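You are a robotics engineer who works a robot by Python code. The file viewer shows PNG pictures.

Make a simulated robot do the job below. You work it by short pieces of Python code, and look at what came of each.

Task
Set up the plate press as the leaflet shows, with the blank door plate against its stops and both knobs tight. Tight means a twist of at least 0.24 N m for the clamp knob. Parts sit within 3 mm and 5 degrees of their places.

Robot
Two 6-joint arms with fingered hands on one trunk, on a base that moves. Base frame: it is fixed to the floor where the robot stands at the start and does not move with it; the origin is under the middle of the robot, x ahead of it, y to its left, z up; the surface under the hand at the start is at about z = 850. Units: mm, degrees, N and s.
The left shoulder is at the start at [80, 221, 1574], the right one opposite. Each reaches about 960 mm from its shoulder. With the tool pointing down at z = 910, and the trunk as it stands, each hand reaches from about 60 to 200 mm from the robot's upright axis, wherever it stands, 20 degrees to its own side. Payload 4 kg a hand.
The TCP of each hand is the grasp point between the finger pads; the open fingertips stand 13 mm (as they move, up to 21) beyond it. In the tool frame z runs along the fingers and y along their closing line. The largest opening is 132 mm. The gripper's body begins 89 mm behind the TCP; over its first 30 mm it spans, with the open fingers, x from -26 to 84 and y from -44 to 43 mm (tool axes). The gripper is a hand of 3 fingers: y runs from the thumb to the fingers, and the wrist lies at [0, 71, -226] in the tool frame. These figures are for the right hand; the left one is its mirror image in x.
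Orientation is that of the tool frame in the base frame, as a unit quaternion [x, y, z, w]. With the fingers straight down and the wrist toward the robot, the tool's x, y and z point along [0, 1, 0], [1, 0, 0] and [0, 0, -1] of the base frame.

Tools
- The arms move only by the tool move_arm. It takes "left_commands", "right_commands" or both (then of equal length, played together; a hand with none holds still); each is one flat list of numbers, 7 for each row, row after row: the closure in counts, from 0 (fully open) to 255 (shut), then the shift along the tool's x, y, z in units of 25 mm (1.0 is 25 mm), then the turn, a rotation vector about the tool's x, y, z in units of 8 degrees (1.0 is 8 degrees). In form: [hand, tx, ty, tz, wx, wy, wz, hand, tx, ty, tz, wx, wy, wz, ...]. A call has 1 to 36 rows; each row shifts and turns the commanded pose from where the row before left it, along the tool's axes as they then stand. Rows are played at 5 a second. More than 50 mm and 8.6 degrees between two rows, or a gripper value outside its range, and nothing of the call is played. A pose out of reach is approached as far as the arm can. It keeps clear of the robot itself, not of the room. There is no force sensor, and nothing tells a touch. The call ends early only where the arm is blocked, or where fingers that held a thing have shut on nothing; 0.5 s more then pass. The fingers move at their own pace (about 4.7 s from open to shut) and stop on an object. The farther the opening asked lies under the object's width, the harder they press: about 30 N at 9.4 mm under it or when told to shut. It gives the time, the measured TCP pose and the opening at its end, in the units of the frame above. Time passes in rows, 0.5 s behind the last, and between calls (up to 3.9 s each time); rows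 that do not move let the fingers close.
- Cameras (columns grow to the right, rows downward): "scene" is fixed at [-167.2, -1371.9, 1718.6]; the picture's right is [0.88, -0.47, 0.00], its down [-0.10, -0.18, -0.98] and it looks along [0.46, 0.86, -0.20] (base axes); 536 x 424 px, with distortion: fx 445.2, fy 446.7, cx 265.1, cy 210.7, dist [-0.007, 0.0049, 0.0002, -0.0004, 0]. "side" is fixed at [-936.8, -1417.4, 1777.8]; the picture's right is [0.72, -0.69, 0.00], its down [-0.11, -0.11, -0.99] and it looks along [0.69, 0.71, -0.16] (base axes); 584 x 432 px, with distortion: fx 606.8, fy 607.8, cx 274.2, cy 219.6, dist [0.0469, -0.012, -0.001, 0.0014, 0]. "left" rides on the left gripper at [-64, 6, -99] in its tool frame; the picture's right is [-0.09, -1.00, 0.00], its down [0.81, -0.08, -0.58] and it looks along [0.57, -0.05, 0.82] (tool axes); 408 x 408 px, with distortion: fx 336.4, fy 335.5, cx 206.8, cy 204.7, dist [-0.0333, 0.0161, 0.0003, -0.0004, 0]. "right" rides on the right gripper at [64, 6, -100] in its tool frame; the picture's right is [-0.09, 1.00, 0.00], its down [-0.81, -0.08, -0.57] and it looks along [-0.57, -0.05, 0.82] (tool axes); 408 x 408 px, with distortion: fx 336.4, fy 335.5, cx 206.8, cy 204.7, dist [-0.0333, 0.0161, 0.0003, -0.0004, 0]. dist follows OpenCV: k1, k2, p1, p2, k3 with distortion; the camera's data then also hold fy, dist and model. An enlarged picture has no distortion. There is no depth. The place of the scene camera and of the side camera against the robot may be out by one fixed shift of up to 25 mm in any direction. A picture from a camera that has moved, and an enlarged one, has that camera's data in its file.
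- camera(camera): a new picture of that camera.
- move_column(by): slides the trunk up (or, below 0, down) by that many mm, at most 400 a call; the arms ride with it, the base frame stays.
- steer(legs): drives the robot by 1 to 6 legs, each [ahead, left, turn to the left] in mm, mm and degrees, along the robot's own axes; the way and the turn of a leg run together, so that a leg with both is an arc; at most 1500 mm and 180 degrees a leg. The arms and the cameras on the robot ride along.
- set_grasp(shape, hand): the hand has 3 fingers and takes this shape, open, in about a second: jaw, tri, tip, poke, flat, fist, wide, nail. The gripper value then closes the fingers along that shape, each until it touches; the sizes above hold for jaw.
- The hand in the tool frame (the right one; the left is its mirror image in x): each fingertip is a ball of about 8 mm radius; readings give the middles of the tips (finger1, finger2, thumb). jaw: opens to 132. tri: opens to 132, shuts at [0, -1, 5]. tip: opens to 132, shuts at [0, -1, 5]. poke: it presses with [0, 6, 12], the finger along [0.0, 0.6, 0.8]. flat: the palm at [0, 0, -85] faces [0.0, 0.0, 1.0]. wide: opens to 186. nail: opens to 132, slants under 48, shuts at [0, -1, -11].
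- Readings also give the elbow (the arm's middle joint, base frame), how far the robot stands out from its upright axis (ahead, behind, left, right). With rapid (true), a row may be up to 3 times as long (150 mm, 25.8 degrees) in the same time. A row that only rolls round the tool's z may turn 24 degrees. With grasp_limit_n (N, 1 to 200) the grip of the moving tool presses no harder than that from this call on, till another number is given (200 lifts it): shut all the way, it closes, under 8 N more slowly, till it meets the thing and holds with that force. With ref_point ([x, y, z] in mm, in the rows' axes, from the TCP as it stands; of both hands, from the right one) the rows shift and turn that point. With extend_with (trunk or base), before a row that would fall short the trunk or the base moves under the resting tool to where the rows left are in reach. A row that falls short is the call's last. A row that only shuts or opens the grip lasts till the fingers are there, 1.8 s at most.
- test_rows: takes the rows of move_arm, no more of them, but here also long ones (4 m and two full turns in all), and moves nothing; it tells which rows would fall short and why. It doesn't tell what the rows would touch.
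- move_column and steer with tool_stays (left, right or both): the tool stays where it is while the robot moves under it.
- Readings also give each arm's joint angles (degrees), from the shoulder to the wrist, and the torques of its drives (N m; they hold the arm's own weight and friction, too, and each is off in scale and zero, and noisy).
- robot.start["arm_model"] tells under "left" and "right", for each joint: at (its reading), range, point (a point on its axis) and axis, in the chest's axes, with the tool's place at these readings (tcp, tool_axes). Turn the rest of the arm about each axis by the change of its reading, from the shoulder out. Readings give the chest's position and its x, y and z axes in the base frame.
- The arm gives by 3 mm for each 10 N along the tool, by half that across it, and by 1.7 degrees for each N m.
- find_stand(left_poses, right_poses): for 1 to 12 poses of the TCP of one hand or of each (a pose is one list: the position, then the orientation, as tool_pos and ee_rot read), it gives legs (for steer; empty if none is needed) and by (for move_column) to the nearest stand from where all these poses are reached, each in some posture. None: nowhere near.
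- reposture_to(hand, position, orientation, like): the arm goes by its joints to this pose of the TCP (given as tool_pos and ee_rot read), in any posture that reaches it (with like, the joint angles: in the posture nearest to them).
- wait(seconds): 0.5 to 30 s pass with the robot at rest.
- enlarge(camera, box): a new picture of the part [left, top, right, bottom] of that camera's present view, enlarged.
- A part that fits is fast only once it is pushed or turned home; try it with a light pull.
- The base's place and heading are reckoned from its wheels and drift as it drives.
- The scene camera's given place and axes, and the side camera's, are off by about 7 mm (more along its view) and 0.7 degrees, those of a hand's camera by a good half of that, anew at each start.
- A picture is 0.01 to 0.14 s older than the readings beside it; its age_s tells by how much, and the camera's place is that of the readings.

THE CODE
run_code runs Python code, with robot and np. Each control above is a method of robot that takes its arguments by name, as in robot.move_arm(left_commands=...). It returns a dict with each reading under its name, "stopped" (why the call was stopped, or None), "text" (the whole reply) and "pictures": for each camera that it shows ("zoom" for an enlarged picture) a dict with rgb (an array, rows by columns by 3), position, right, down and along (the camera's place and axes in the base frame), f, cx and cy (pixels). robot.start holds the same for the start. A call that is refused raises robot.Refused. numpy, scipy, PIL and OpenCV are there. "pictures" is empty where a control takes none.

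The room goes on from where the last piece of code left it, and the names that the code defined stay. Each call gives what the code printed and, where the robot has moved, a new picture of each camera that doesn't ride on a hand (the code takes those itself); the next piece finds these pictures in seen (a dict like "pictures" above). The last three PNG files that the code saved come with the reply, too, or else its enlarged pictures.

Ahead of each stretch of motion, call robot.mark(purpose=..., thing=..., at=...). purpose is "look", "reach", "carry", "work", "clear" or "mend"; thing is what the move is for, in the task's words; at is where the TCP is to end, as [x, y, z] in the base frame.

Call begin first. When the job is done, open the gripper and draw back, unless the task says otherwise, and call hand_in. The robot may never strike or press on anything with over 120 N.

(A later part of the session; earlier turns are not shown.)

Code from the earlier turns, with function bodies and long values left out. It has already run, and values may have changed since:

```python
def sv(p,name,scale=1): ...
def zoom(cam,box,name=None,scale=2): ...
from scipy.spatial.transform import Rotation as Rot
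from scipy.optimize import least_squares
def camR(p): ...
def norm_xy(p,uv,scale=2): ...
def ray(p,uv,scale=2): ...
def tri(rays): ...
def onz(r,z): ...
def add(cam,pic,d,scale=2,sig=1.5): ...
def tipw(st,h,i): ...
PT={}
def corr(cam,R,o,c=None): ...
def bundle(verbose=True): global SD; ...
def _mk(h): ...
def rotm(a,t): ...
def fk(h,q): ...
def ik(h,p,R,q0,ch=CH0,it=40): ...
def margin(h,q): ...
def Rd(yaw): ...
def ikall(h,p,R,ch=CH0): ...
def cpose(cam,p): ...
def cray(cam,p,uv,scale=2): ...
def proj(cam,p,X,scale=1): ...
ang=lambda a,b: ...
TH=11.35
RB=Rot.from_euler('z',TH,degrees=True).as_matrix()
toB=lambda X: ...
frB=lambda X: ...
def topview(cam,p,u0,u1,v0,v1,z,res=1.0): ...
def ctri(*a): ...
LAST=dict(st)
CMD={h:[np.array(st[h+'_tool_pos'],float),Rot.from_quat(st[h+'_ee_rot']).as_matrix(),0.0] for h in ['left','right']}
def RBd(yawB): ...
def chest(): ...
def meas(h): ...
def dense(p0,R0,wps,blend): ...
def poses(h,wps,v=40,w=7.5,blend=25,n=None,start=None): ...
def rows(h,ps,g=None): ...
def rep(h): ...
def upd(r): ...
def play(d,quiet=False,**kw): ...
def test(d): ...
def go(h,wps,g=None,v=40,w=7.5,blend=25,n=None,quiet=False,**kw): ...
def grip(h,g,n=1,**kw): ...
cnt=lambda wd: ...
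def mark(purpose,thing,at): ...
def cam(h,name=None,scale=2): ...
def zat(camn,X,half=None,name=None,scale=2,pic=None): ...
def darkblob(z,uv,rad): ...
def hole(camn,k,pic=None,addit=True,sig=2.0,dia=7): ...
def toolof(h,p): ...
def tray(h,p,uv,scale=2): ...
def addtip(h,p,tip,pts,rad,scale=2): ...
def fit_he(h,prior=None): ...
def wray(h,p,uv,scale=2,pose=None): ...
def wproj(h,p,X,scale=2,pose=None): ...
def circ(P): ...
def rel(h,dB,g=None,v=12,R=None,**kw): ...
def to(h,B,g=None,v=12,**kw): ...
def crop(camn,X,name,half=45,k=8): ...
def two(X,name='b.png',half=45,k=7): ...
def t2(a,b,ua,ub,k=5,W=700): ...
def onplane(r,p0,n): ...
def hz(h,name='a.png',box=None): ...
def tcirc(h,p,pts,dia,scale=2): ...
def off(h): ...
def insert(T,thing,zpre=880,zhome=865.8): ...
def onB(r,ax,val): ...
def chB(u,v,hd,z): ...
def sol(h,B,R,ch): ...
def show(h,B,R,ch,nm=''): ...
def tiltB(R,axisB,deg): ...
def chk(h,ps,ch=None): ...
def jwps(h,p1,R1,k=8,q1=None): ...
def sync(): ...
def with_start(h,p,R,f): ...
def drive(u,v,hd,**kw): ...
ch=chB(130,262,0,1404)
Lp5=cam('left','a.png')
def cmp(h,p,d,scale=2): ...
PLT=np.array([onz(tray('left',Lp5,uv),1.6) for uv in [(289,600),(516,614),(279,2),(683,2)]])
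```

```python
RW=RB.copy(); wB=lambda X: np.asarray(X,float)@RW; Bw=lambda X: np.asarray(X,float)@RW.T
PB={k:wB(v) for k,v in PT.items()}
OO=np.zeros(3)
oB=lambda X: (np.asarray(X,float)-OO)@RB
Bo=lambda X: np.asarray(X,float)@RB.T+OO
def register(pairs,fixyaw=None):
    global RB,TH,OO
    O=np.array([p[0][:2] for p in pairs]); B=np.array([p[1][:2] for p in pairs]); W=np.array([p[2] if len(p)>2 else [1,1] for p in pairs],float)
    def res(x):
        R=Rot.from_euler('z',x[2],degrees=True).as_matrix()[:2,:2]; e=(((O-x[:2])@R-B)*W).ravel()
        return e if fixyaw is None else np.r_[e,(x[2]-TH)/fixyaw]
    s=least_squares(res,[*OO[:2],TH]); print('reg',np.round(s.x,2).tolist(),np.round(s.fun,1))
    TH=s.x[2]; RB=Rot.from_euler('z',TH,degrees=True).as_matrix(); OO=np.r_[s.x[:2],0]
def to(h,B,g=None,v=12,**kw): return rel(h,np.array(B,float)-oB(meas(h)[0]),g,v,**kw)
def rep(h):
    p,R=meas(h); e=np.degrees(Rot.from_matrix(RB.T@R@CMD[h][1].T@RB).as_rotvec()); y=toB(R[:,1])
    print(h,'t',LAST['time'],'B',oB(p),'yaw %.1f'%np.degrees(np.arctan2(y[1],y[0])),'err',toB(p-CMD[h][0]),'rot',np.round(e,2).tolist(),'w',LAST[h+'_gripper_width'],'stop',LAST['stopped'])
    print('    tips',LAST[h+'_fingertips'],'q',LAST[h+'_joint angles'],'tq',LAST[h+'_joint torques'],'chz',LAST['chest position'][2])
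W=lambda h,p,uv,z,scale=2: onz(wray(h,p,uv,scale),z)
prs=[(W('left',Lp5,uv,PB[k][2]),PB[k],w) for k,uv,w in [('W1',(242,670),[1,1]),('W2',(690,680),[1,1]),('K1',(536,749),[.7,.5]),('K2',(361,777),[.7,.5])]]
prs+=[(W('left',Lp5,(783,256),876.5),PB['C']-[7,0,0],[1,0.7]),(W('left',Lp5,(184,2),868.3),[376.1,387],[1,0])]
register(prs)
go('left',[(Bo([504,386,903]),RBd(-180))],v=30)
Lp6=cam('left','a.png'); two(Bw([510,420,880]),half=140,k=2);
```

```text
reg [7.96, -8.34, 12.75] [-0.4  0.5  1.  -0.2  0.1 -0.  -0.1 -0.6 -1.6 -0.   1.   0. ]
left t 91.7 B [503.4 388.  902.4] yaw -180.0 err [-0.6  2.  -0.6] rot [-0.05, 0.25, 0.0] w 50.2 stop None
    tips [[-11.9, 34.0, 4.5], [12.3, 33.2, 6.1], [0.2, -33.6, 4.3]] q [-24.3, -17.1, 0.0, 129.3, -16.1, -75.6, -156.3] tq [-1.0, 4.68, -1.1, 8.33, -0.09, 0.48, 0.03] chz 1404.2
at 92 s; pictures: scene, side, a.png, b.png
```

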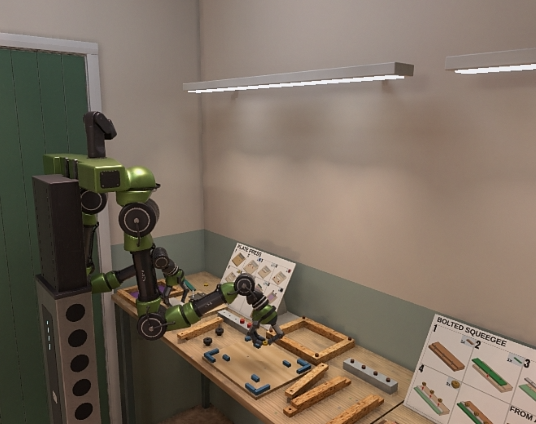

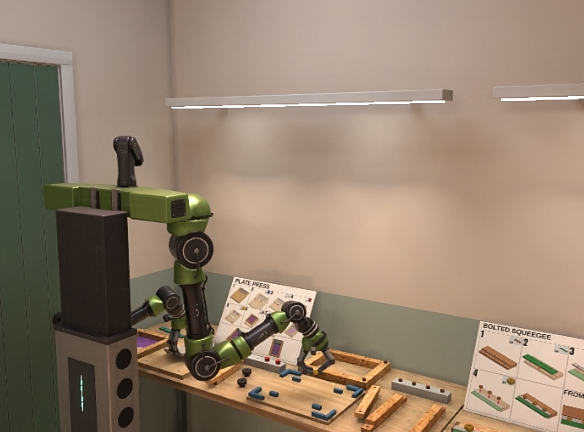

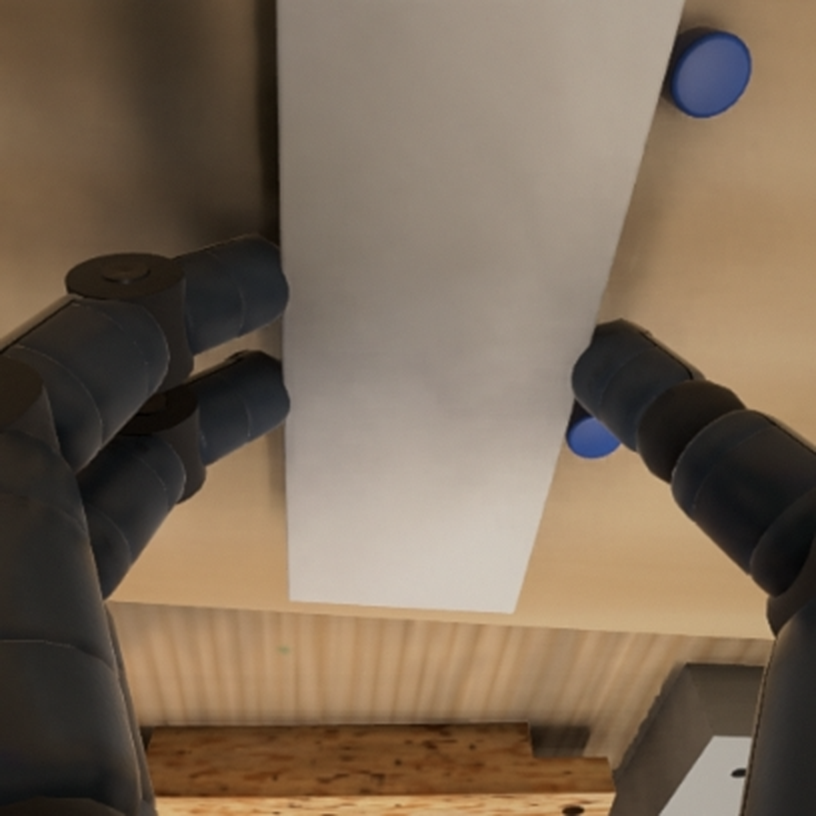

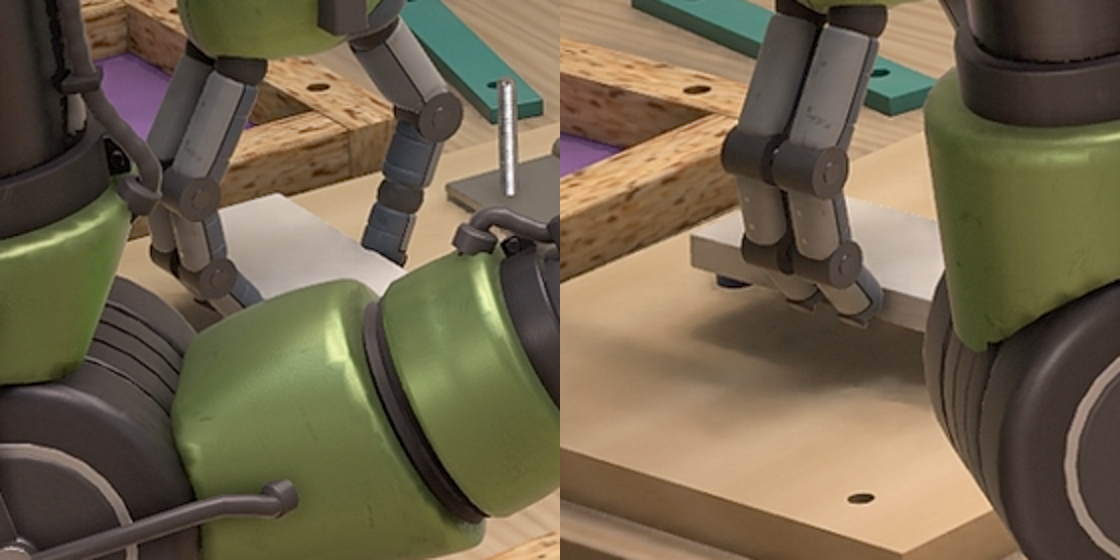

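```python
cB,dB=circ([W('left',Lp6,uv,876.5) for uv in [(751,66),(667,83),(702,118),(716,31),(740,42),(737,97),(677,107),(680,50)]])
cC,dC=circ([W('left',Lp6,uv,876.5) for uv in [(566,437),(592,459),(574,453),(612,452),(620,443),(571,423)]])
print(oB(cB),dB,oB(cC),dC,PB['B'],PB['C'],PB['A'])
print('edge',[oB(W('left',Lp6,uv,868.3)) for uv in [(115,601),(765,637)]],oB(W('left',Lp6,(714,736),880.5)),PB['RkFL'])
pt,Rt=meas('left'); print(oB(pt+PLT@Rt.T))
```

```text
[546.8 436.1 876.5] 13.939733723706127 [546.4 356.2 876.5] 14.260592093492056 [545.5 433.3 868.3] [545.4 353.4 868.3] [511.1 470.  868.3]
edge [array([415.4, 271.5, 868.3]), array([627.8, 271.6, 868.3])] [620.6 230.6 880.5] [620.4 227.1 881. ]
[[475.9 319.  901. ]
 [530.9 318.3 900.7]
 [476.6 442.4 900.9]
 [530.4 447.4 900.6]]
at 92 s; pictures: none, as the robot has not moved
```

```python
OO=OO+frB([1.1,2.9,0])
mark('carry','blank door plate',Bo([511.5,392.6,881]))
to('left',[508.3,389.5,882.5],v=8)
mark('work','blank door plate',Bo([511.5,392.6,881]))
to('left',[512.1,393.4,880.6],v=2.5)
Lp7=cam('left','a.png'); two(Bw([510,440,880]),half=90,k=3);
```

```text
left t 92.8 B [506.3 388.8 882.5] yaw -180.0 err [-2.6  1.3 -0.6] rot [-0.05, 0.25, 0.0] w 50.2 stop None
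    tips [[-11.9, 34.0, 4.5], [12.3, 33.2, 6.1], [0.2, -33.6, 4.3]] q [-22.8, -17.4, 0.0, 126.0, -15.5, -71.7, -156.7] tq [-1.8, 3.14, -0.97, 7.19, -0.31, 0.55, 0.17] chz 1404.2
left t 93.9 B [513.  391.  882.7] yaw 179.9 err [-1.7 -1.1  1.5] rot [-0.16, 0.02, -0.09] w 50.2 stop None
    tips [[-12.2, 34.4, 4.8], [12.5, 34.1, 5.2], [-0.2, -33.1, 3.7]] q [-21.7, -16.8, 0.0, 125.4, -14.6, -71.4, -157.8] tq [0.34, 4.6, -1.26, 6.41, -1.02, 0.94, -0.21] chz 1405.0
at 94 s; pictures: scene, side, a.png, b.png
```

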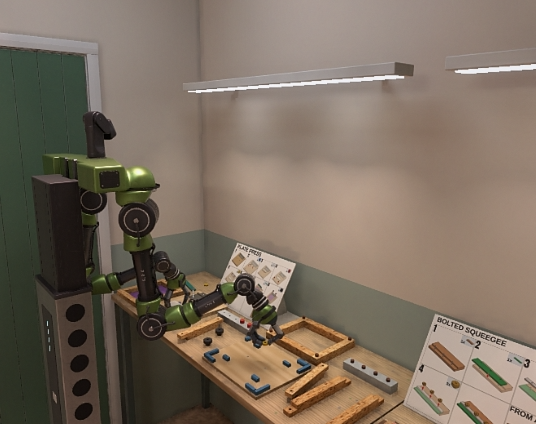

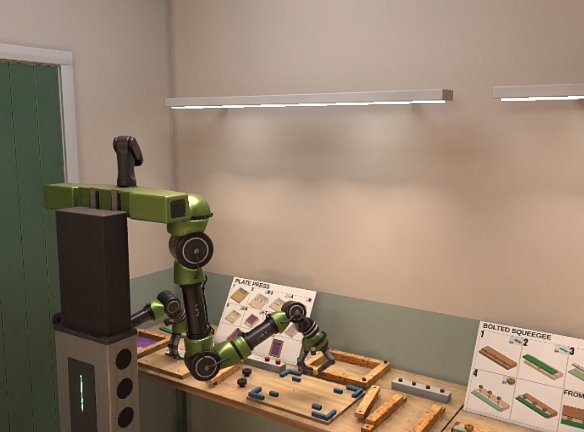

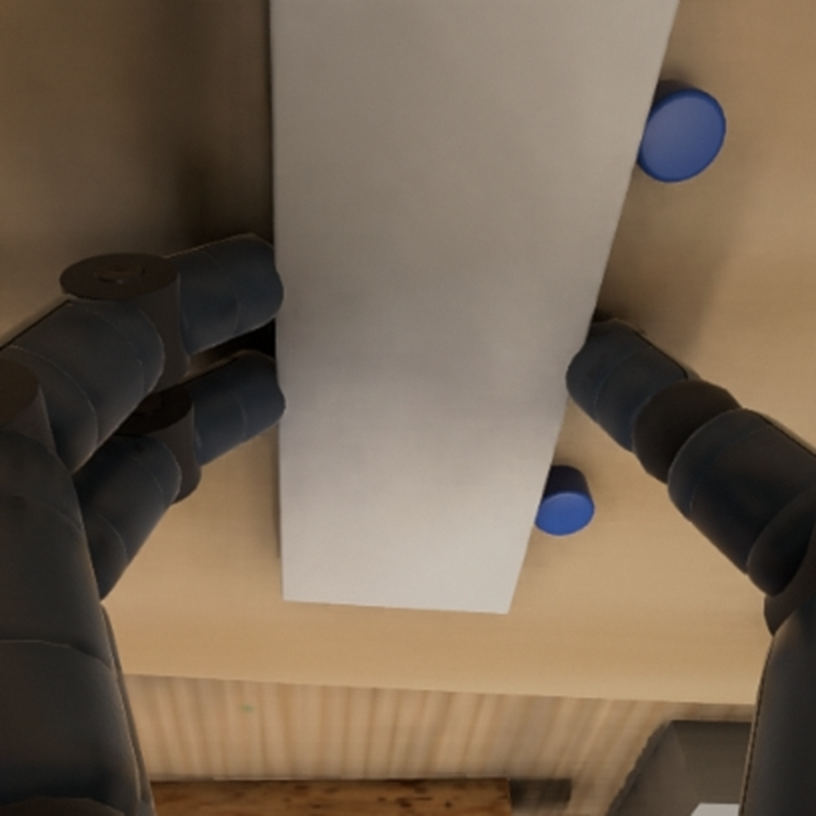

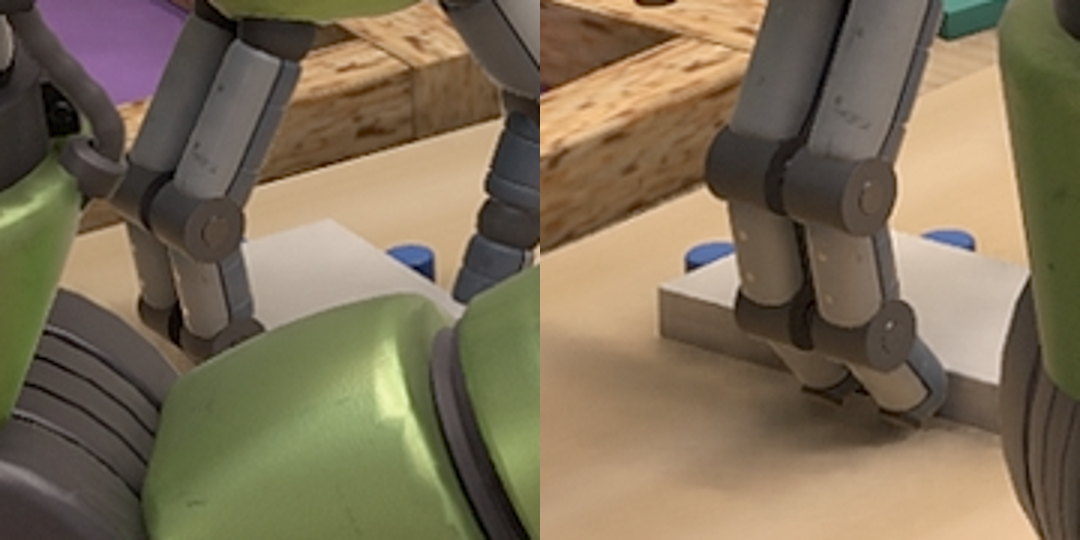

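```python
cB,dB=circ([W('left',Lp7,uv,876.5) for uv in [(726,129),(670,182),(692,88),(715,100),(712,162),(646,172)]])
cC,dC=circ([W('left',Lp7,uv,876.5) for uv in [(594,508),(560,535),(541,529),(583,527)]])
pt,Rt=meas('left')
print(oB(cB),dB,oB(cC),dC)
print([oB(pt+Rt@onz(tray('left',Lp7,uv),1.6)) for uv in [(284,600),(509,613),(272,2),(677,2)]])
print('edge',[oB(W('left',Lp7,uv,868.3)) for uv in [(130,674),(750,705)]])
a,b=two(Bw([510,440,880]),half=90,k=3)
print(wB(onz(cray('scene',a,(329,219),3),879.5)),wB(onz(cray('side',b,(659-540,287),3),879.5)),wB(onz(cray('side',b,(661-540,334),3),868.3)))
```

```text
[547.1 432.3 876.5] 13.86988850441104 [546.5 351.2 876.5] 13.45416261808536
[array([484.3, 321.9, 881.3]), array([538.7, 321.5, 881.3]), array([485.4, 445.3, 881. ]), array([539.4, 450.2, 880.9])]
edge [array([434.9, 266.3, 868.3]), array([628.1, 264.6, 868.3])]
[538.7 462.6 879.5] [485.  462.1 879.5] [485.5 462.5 868.3]
at 94 s; pictures: b.png
```

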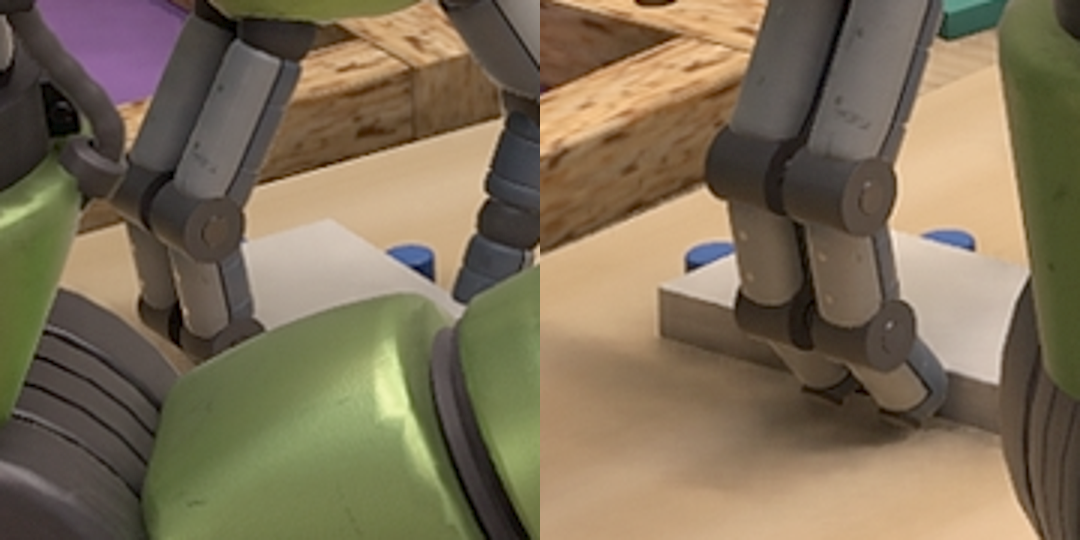

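```python
RR_=RBd(-165)
tg=Bo(PB['r1'])-RR_@np.array([0,2.5,0])+[0,0,24]
wl=[(CMD['left'][0]+frB([-1,0,45]),None),(Bo([545,250,930]),RBd(-175)),(tg,RR_)]
pl=poses('left',wl,blend=30); gs=[cnt(64)]*3+[cnt(28)]*(len(pl)-3)
chk('left',pl); r=test({'left':(pl,gs)})
if 'every row' in r['text']:
    mark('clear','blank door plate',Bo([511,392,925]))
    grip('left',cnt(64),1,quiet=True)
    mark('reach','red rest',tg-[0,0,22])
    play({'left':(pl,gs)})
    z3=hz('left'); two(Bw([510,400,880]),half=140,k=2);
```

```text
left [12, 15, 22, 26, 28, 27, 27, 28, 30, 31, 32] [ -48.   33.   69.  -35.  -83. -118.]
every row is in reach
left fingertips at the last pose, as now bent (base frame): [[582.0, 202.0, 913.0], [594.0, 181.0, 913.0], [647.0, 222.0, 914.0]]
left t 98.8 B [640.8  71.3 916.3] yaw -165.0 err [-2.  -0.1 -1.4] rot [0.0, -0.16, -0.01] w 27.9 stop None
    tips [[-11.6, 21.7, 6.6], [11.7, 22.0, 4.6], [-0.1, -23.5, 4.5]] q [-49.1, 32.3, 0.0, 69.9, -35.8, -83.6, -117.4] tq [-1.32, 20.11, -0.88, 8.12, -0.3, 0.36, 0.09] chz 1403.7
at 99 s; pictures: scene, side, a.png, b.png
```

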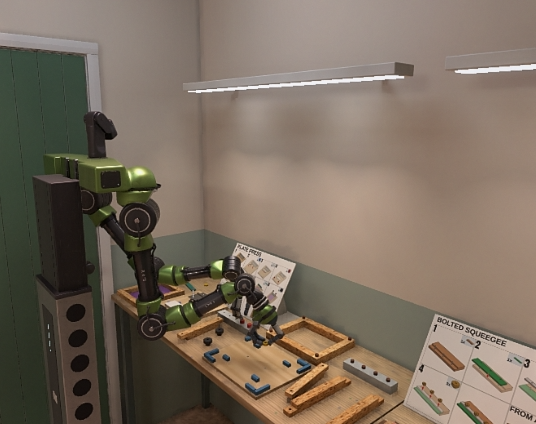

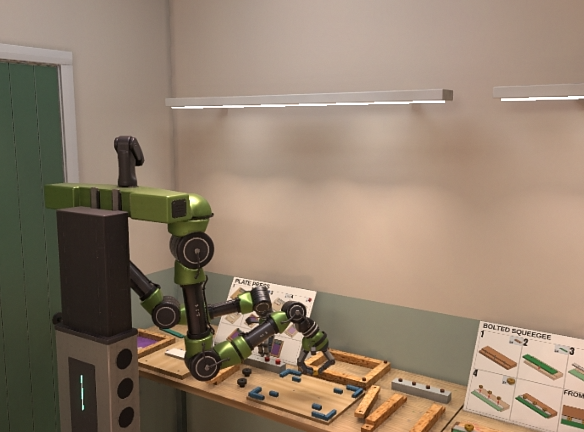

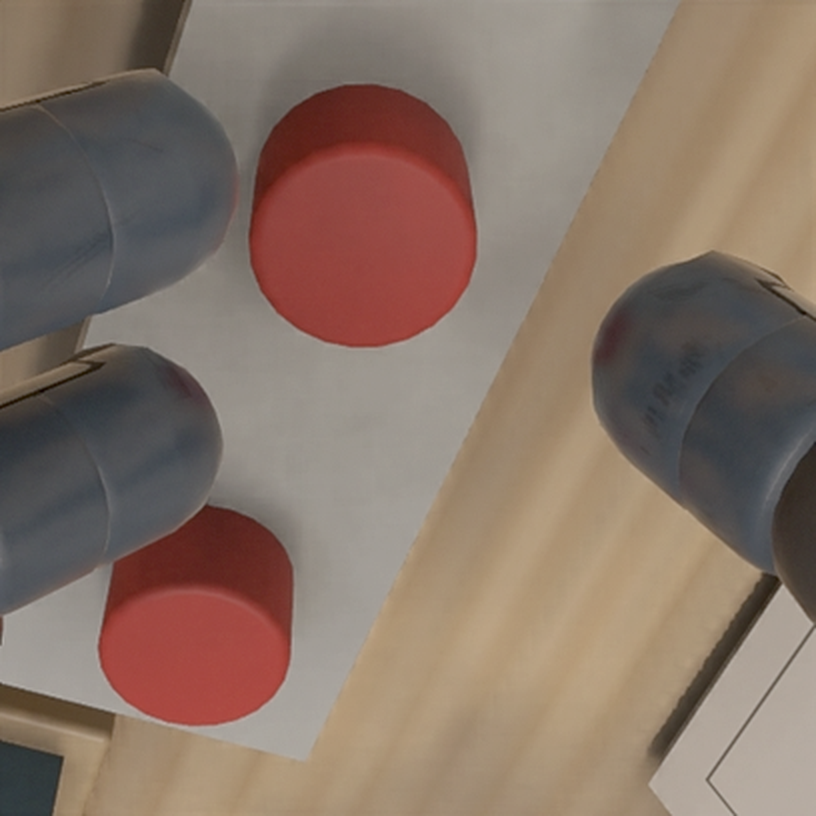

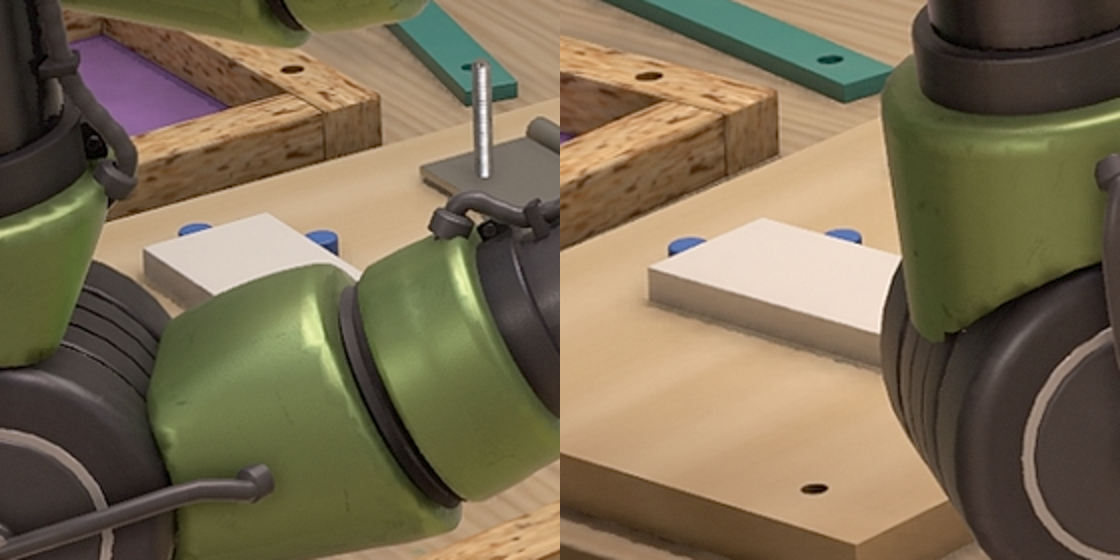

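```python
a,b=two(Bw([510,400,880]),half=140,k=2)
print('plate',wB(t2(a,b,(267,213),(764,218),2,560)),wB(t2(a,b,(143,249),(648,266),2,560)))
pt,Rt=meas('left')
for zz in (891,893):
    c,d=circ([W('left',z3,uv,zz) for uv in [(249,245),(477,245),(363,347),(282,316),(444,316)]]); print(oB(c),d,Rt.T@(c-pt))
    c2,d=circ([W('left',z3,uv,zz) for uv in [(99,648),(291,660),(195,725),(125,700),(262,706)]]); print(oB(c2),d)
c,d=circ([W('left',z3,uv,892.5) for uv in [(249,245),(477,245),(363,347),(282,316),(444,316)]])
g=oB(c-RR_@np.array([0,2.5,0]))
to('left',[g[0],g[1],895],cnt(26),v=12)
grip('left',255,1,grasp_limit_n=7)
hz('left','c.png')
mark('carry','red rest',Bo(PB['RL']+[0,0,15]))
rel('left',[0,0,26],v=8)
z3=hz('left'); a,b=two(PT['r1']+[0,0,10]);
```

```text
plate [537.4 460.6 880.4] [483.5 461.6 880. ]
[637.8  67.7 891. ] 20.20532321482612 [ 2.7  3.9 25.3]
[637.6  16.4 891. ] 20.301487039480822
[637.5  68.7 893. ] 19.888710982069888 [ 1.6  4.  23.3]
[637.2  18.2 893. ] 19.983367944258728
left t 100.0 B [640.4  70.6 896.5] yaw -165.0 err [-1.6  1.4  0.1] rot [0.08, -0.08, -0.01] w 25.8 stop None
    tips [[-12.0, 20.3, 5.1], [11.6, 20.7, 5.2], [-0.4, -22.1, 4.4]] q [-49.2, 32.2, 0.0, 66.7, -36.1, -81.1, -115.4] tq [-2.23, 19.04, -0.92, 8.12, -0.52, 0.3, 0.06] chz 1403.7
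left t 101.5 B [640.2  70.5 896.3] yaw -165.0 err [-1.8  1.3 -0.1] rot [0.0, 0.0, -0.01] w 12.5 stop None
    tips [[-12.1, 13.0, 4.4], [12.0, 14.4, 5.6], [0.0, -15.3, 3.4]] q [-49.2, 32.2, 0.0, 66.7, -36.1, -81.1, -115.4] tq [-1.09, 19.51, -1.42, 7.55, -0.65, 0.41, 0.07] chz 1403.7
left t 102.9 B [640.1  69.5 921.8] yaw -165.0 err [-1.9  0.3 -0.6] rot [0.0, -0.16, -0.01] w 11.9 stop None
    tips [[-12.1, 13.0, 4.4], [12.0, 14.4, 5.6], [-0.6, -14.9, 3.8]] q [-49.2, 32.5, 0.0, 70.4, -35.8, -84.2, -117.7] tq [-1.41, 20.17, -1.19, 8.16, -0.44, 0.19, 0.05] chz 1403.7
at 103 s; pictures: scene, side, c.png, a.png, b.png
```

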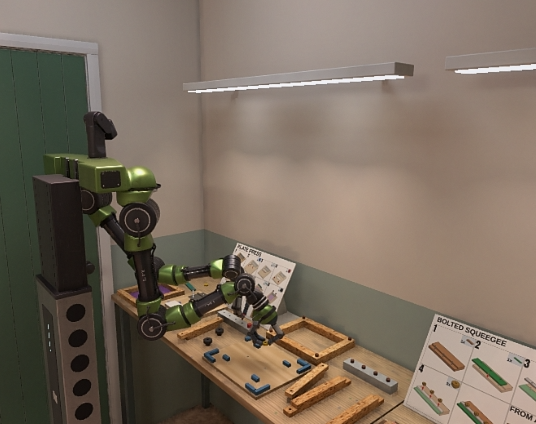

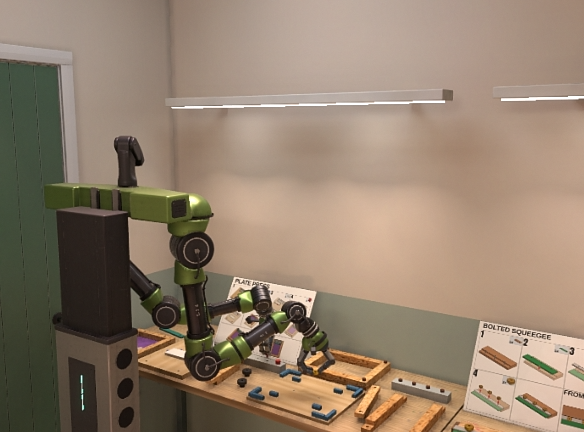

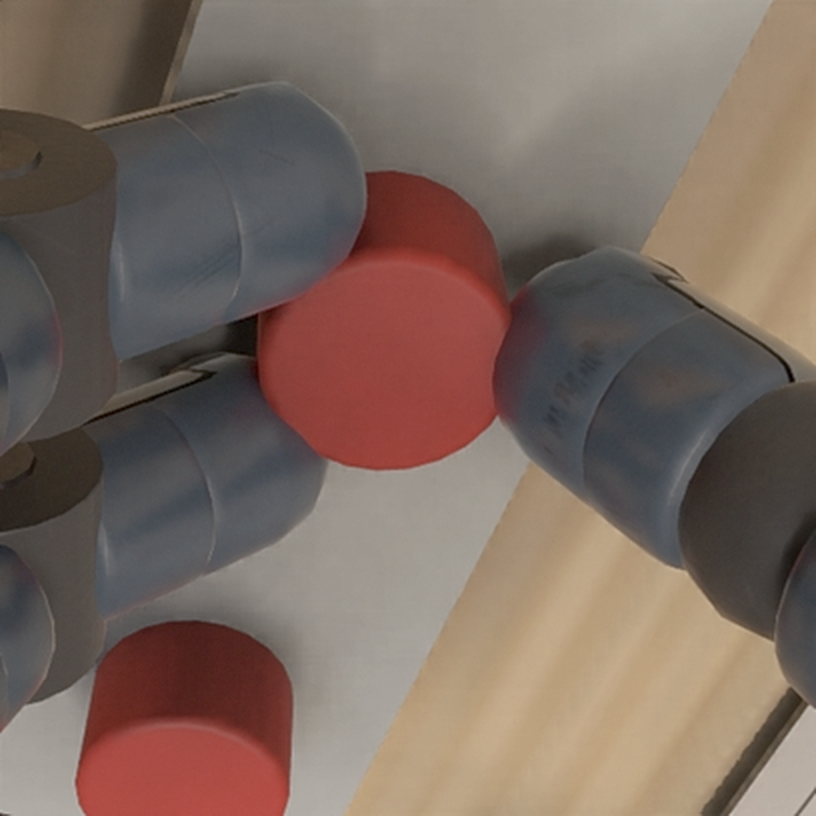

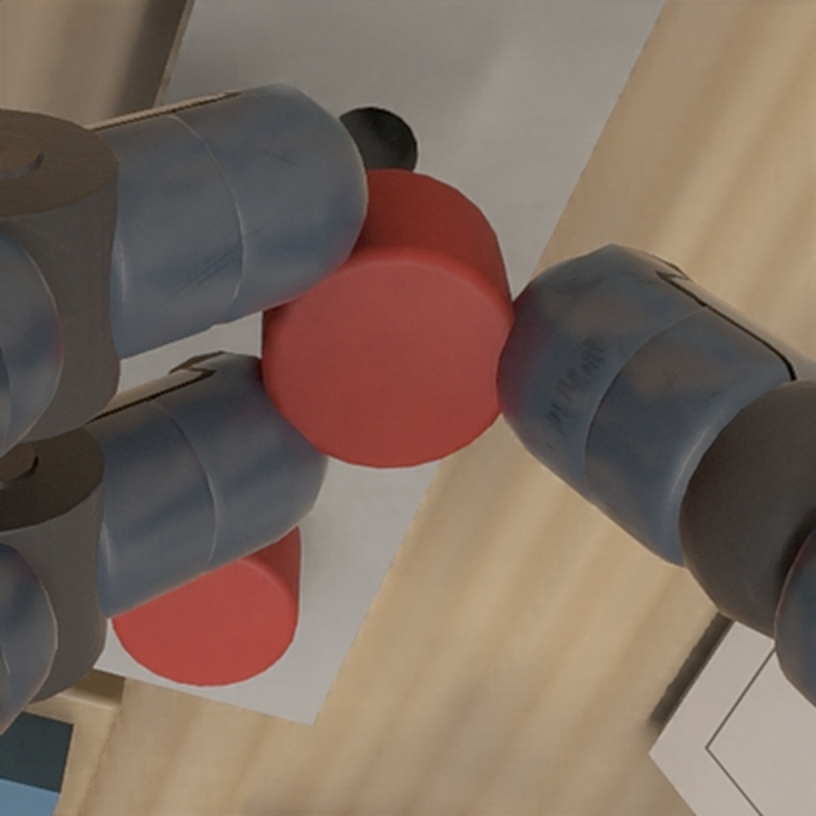

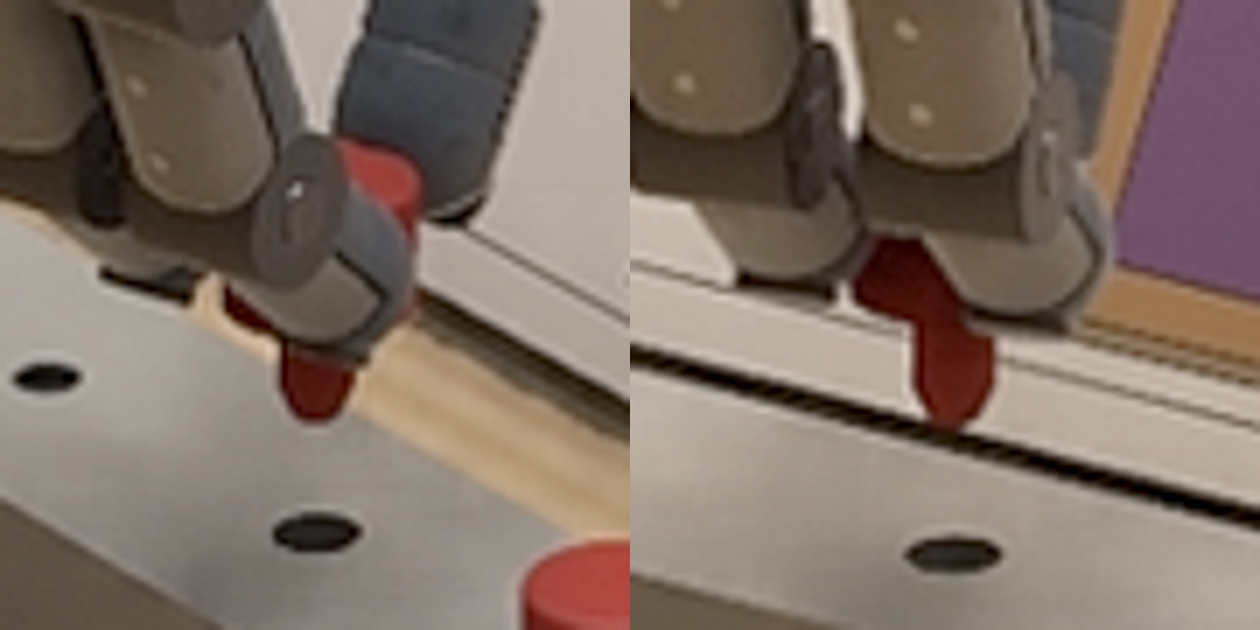

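```python
RL_=RBd(-118)
tg=Bo([400,478,868.3])-RL_@np.array([0,2.3,0])+[0,0,45]
wl=[(Bo([450,260,925]),RBd(-150)),(tg,RL_)]
pl=poses('left',wl,blend=80); chk('left',pl); r=test({'left':(pl,None)})
if 'every row' in r['text']:
    play({'left':(pl,None)})
    z3=hz('left'); a,b=two(PT['RL']+[0,0,15]); Lr=cam('left','c.png')
```

```text
left [29, 24, 20, 17, 14, 11, 10, 8, 7, 7, 8, 10, 9, 8] [ -22.  -29.  139.  -41. -102. -107.]
every row is in reach
left fingertips at the last pose, as now bent (base frame): [[278.0, 543.0, 907.0], [301.0, 536.0, 907.0], [297.0, 567.0, 908.0]]
left t 106.2 B [400.9 483.3 913.4] yaw -118.3 err [-0.2  3.3  0.1] rot [-0.15, -0.07, -0.26] w 13.4 stop None
    tips [[-12.1, 12.1, 5.2], [11.6, 13.1, 5.0], [-0.6, -14.9, 3.8]] q [-22.2, -29.4, 0.0, 139.2, -40.7, -101.5, -106.9] tq [-2.06, -0.92, -0.78, 8.14, -0.56, 0.07, -0.01] chz 1404.7
at 106 s; pictures: scene, side, a.png, b.png, c.png
```

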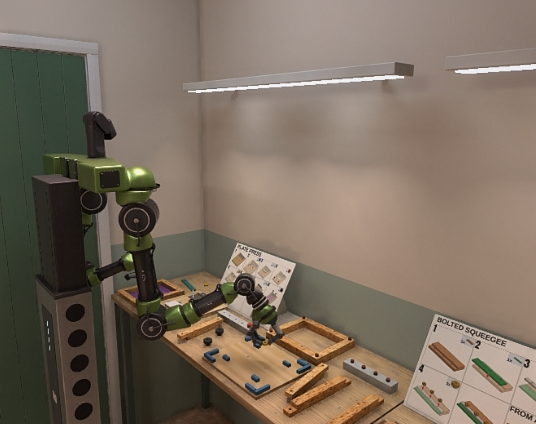

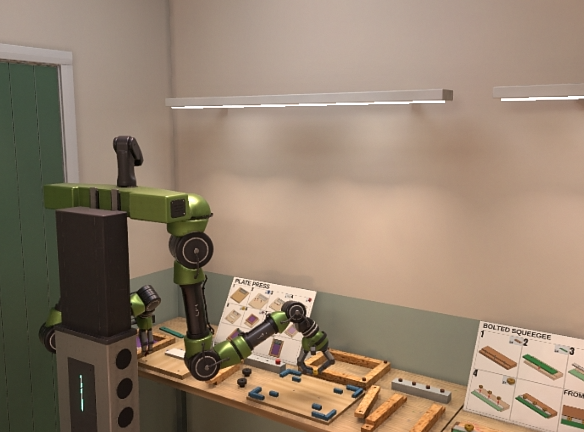

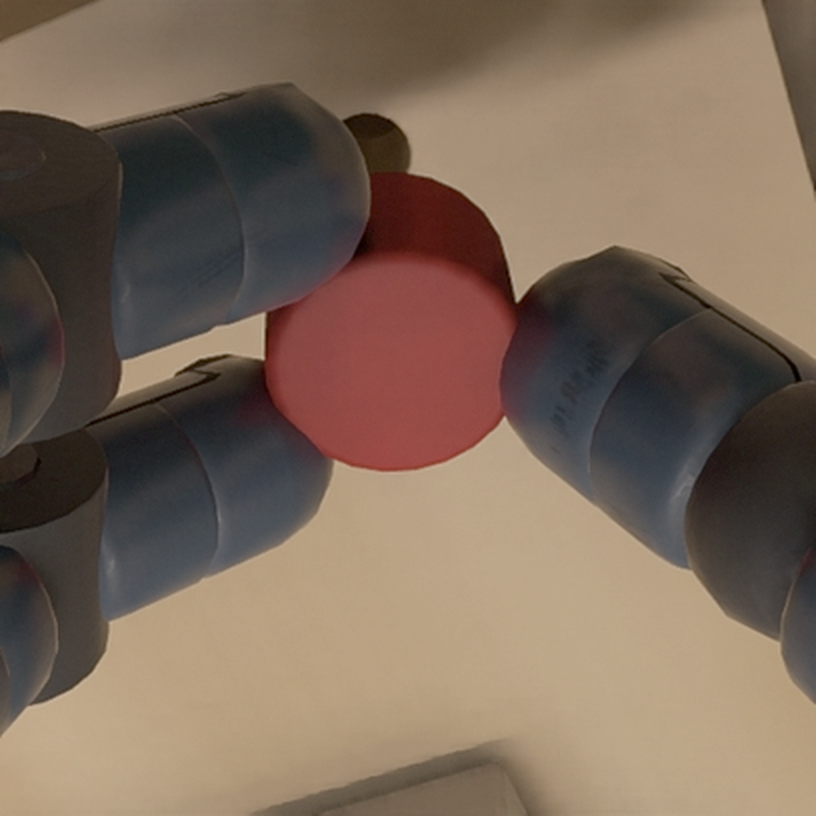

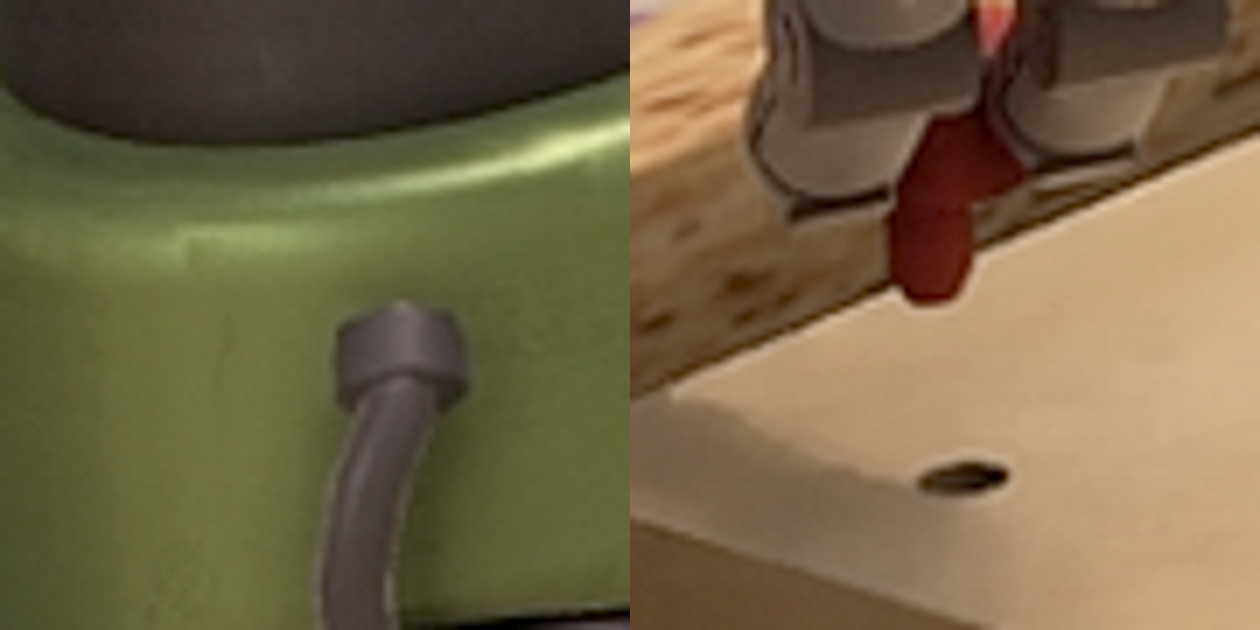

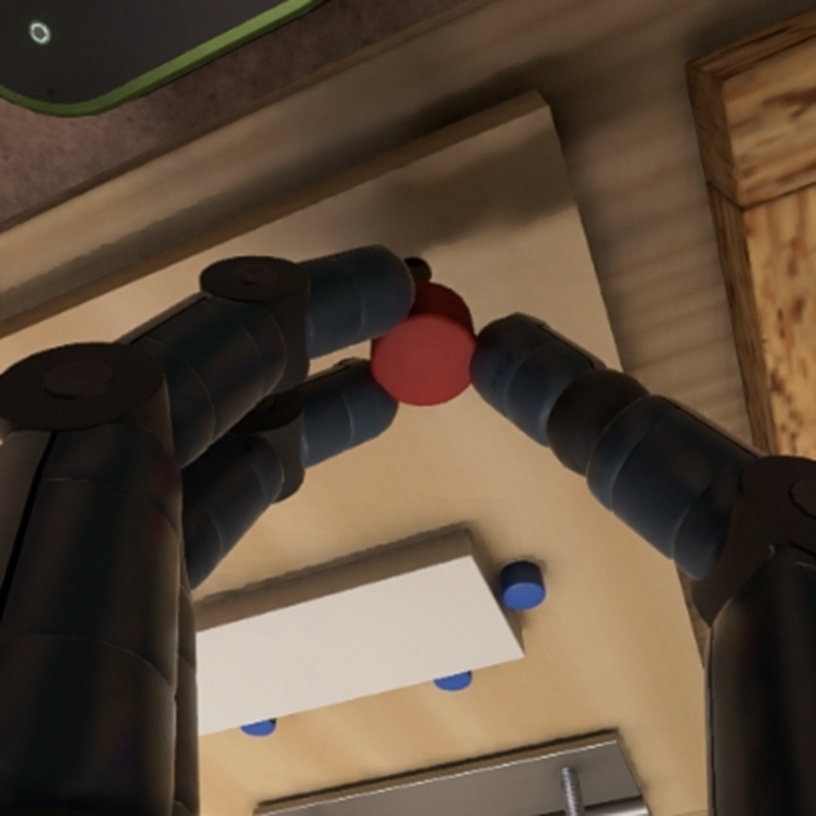

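```python
pt,Rt=meas('left')
x=W('left',z3,(374,151),868.3); print('hole',oB(x),Rt.T@(x-pt))
print('top',circ([onz(tray('left',z3,uv),3.5) for uv in [(266,362),(390,471),(302,438),(478,441),(340,462),(440,462)]]))
print('base',circ([onz(tray('left',z3,uv),15.5) for uv in [(385,172),(440,182),(480,208),(502,248),(507,275)]]))
o,d=cray('side',b,(931-630,298),7); x1=wB(onz((o,d),885)); x2=wB(onz(cray('side',b,(963-630,479),7),868.3)); dv=wB(d)[:2]; dv/=np.linalg.norm(dv); lat=np.array([dv[1],-dv[0]]); print(x1,x2,lat,(x2-x1)[:2]@lat)
zA=zoom('left',[222,258,290,326],'a.png')
```

```text
hole [401.4 479.7 868.3] [ 2.1  2.8 45.1]
top (array([1.5, 1.8, 3.5]), np.float64(19.475848566894125))
base (array([ 0.3,  1.9, 15.5]), np.float64(19.422619630644448))
[400.3 482.2 885. ] [399.8 478.3 868.3] [ 0.7 -0.7] 2.3252544389887757
at 106 s; pictures: a.png
```

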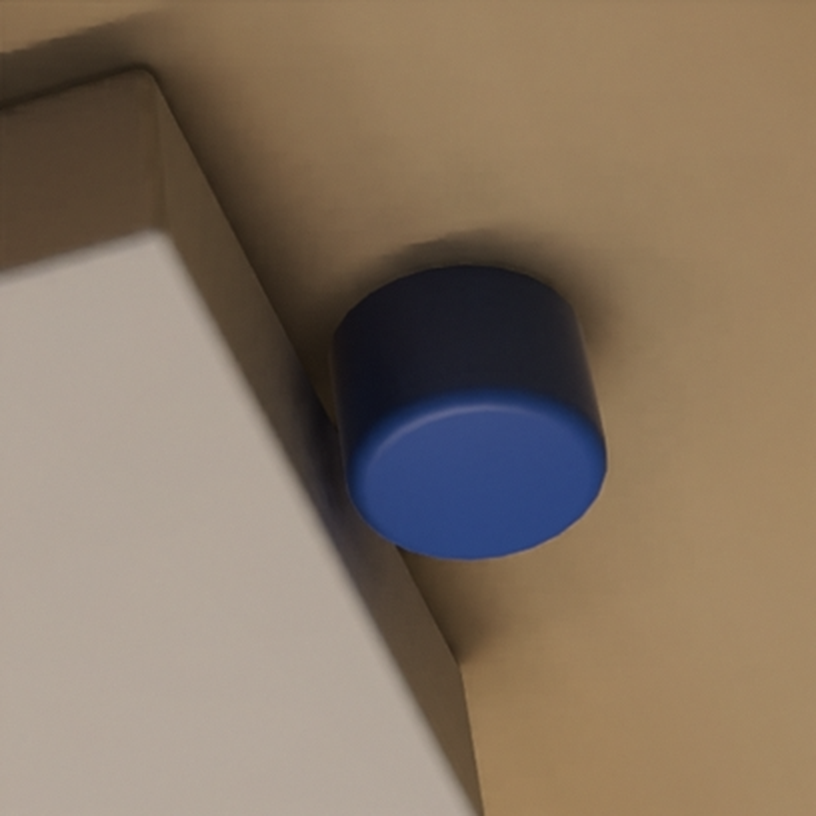

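```python
cA,dA=circ([W('left',zA,uv,868.3) for uv in [(330,365),(342,322),(400,276),(470,264),(540,282),(575,318)]]); e=[oB(W('left',zA,uv,868.3)) for uv in [(155,76),(322,402),(460,660)]]; print(oB(cA),dA,e)
T=oB(pt)[:2]+[1.5,-1.8]
def insert(T,thing,zpre,zhome):
    mark('carry',thing,Bo([*T,zhome]))
    to('left',[*T,zpre],v=8)
    mark('work',thing,Bo([*T,zhome]))
    to('left',[*T,zhome-3.2],v=4)
    hz('left','a.png')
    rel('left',[0,0,6],v=4)
    hz('left','c.png')
insert(T,'red rest',899,883.3)
two(PT['RL']+[0,0,10]);
```

```text
[513.1 469.6 868.3] 13.73423835507877 [array([486.5, 461.8, 868.3]), array([514.4, 461.4, 868.3]), array([539.6, 461.4, 868.3])]
left t 107.6 B [401.4 481.  898.1] yaw -118.3 err [-1.2  2.8 -0.8] rot [-0.04, -0.11, -0.26] w 12.7 stop None
    tips [[-12.1, 12.1, 5.2], [11.6, 13.1, 5.0], [0.0, -15.8, 4.1]] q [-22.5, -29.6, 0.0, 136.7, -40.4, -99.6, -104.9] tq [-1.11, -0.1, -1.28, 8.82, -0.57, 0.23, 0.1] chz 1404.7
left t 109.4 B [401.8 481.4 881.8] yaw -118.3 err [-1.8  2.7  0.9] rot [-0.15, -0.07, -0.26] w 14.5 stop None
    tips [[-11.7, 13.2, 4.6], [12.4, 13.9, 5.4], [-0.9, -13.8, 3.5]] q [-22.5, -30.0, 0.0, 134.2, -40.1, -97.5, -103.1] tq [-0.68, -0.53, -1.04, 6.4, -0.42, 0.75, 0.3] chz 1405.1
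left t 110.4 B [402.1 480.1 883.9] yaw -118.3 err [-1.5  1.4 -3. ] rot [-0.11, 0.04, -0.26] w 13.5 stop None
    tips [[-11.7, 13.2, 4.6], [12.4, 13.9, 5.4], [-0.9, -13.8, 3.5]] q [-22.6, -30.1, 0.0, 134.6, -40.2, -97.8, -103.2] tq [-1.36, -0.08, -0.6, 9.48, -1.07, 0.42, 0.13] chz 1404.0
at 110 s; pictures: scene, side, a.png, c.png, b.png
```

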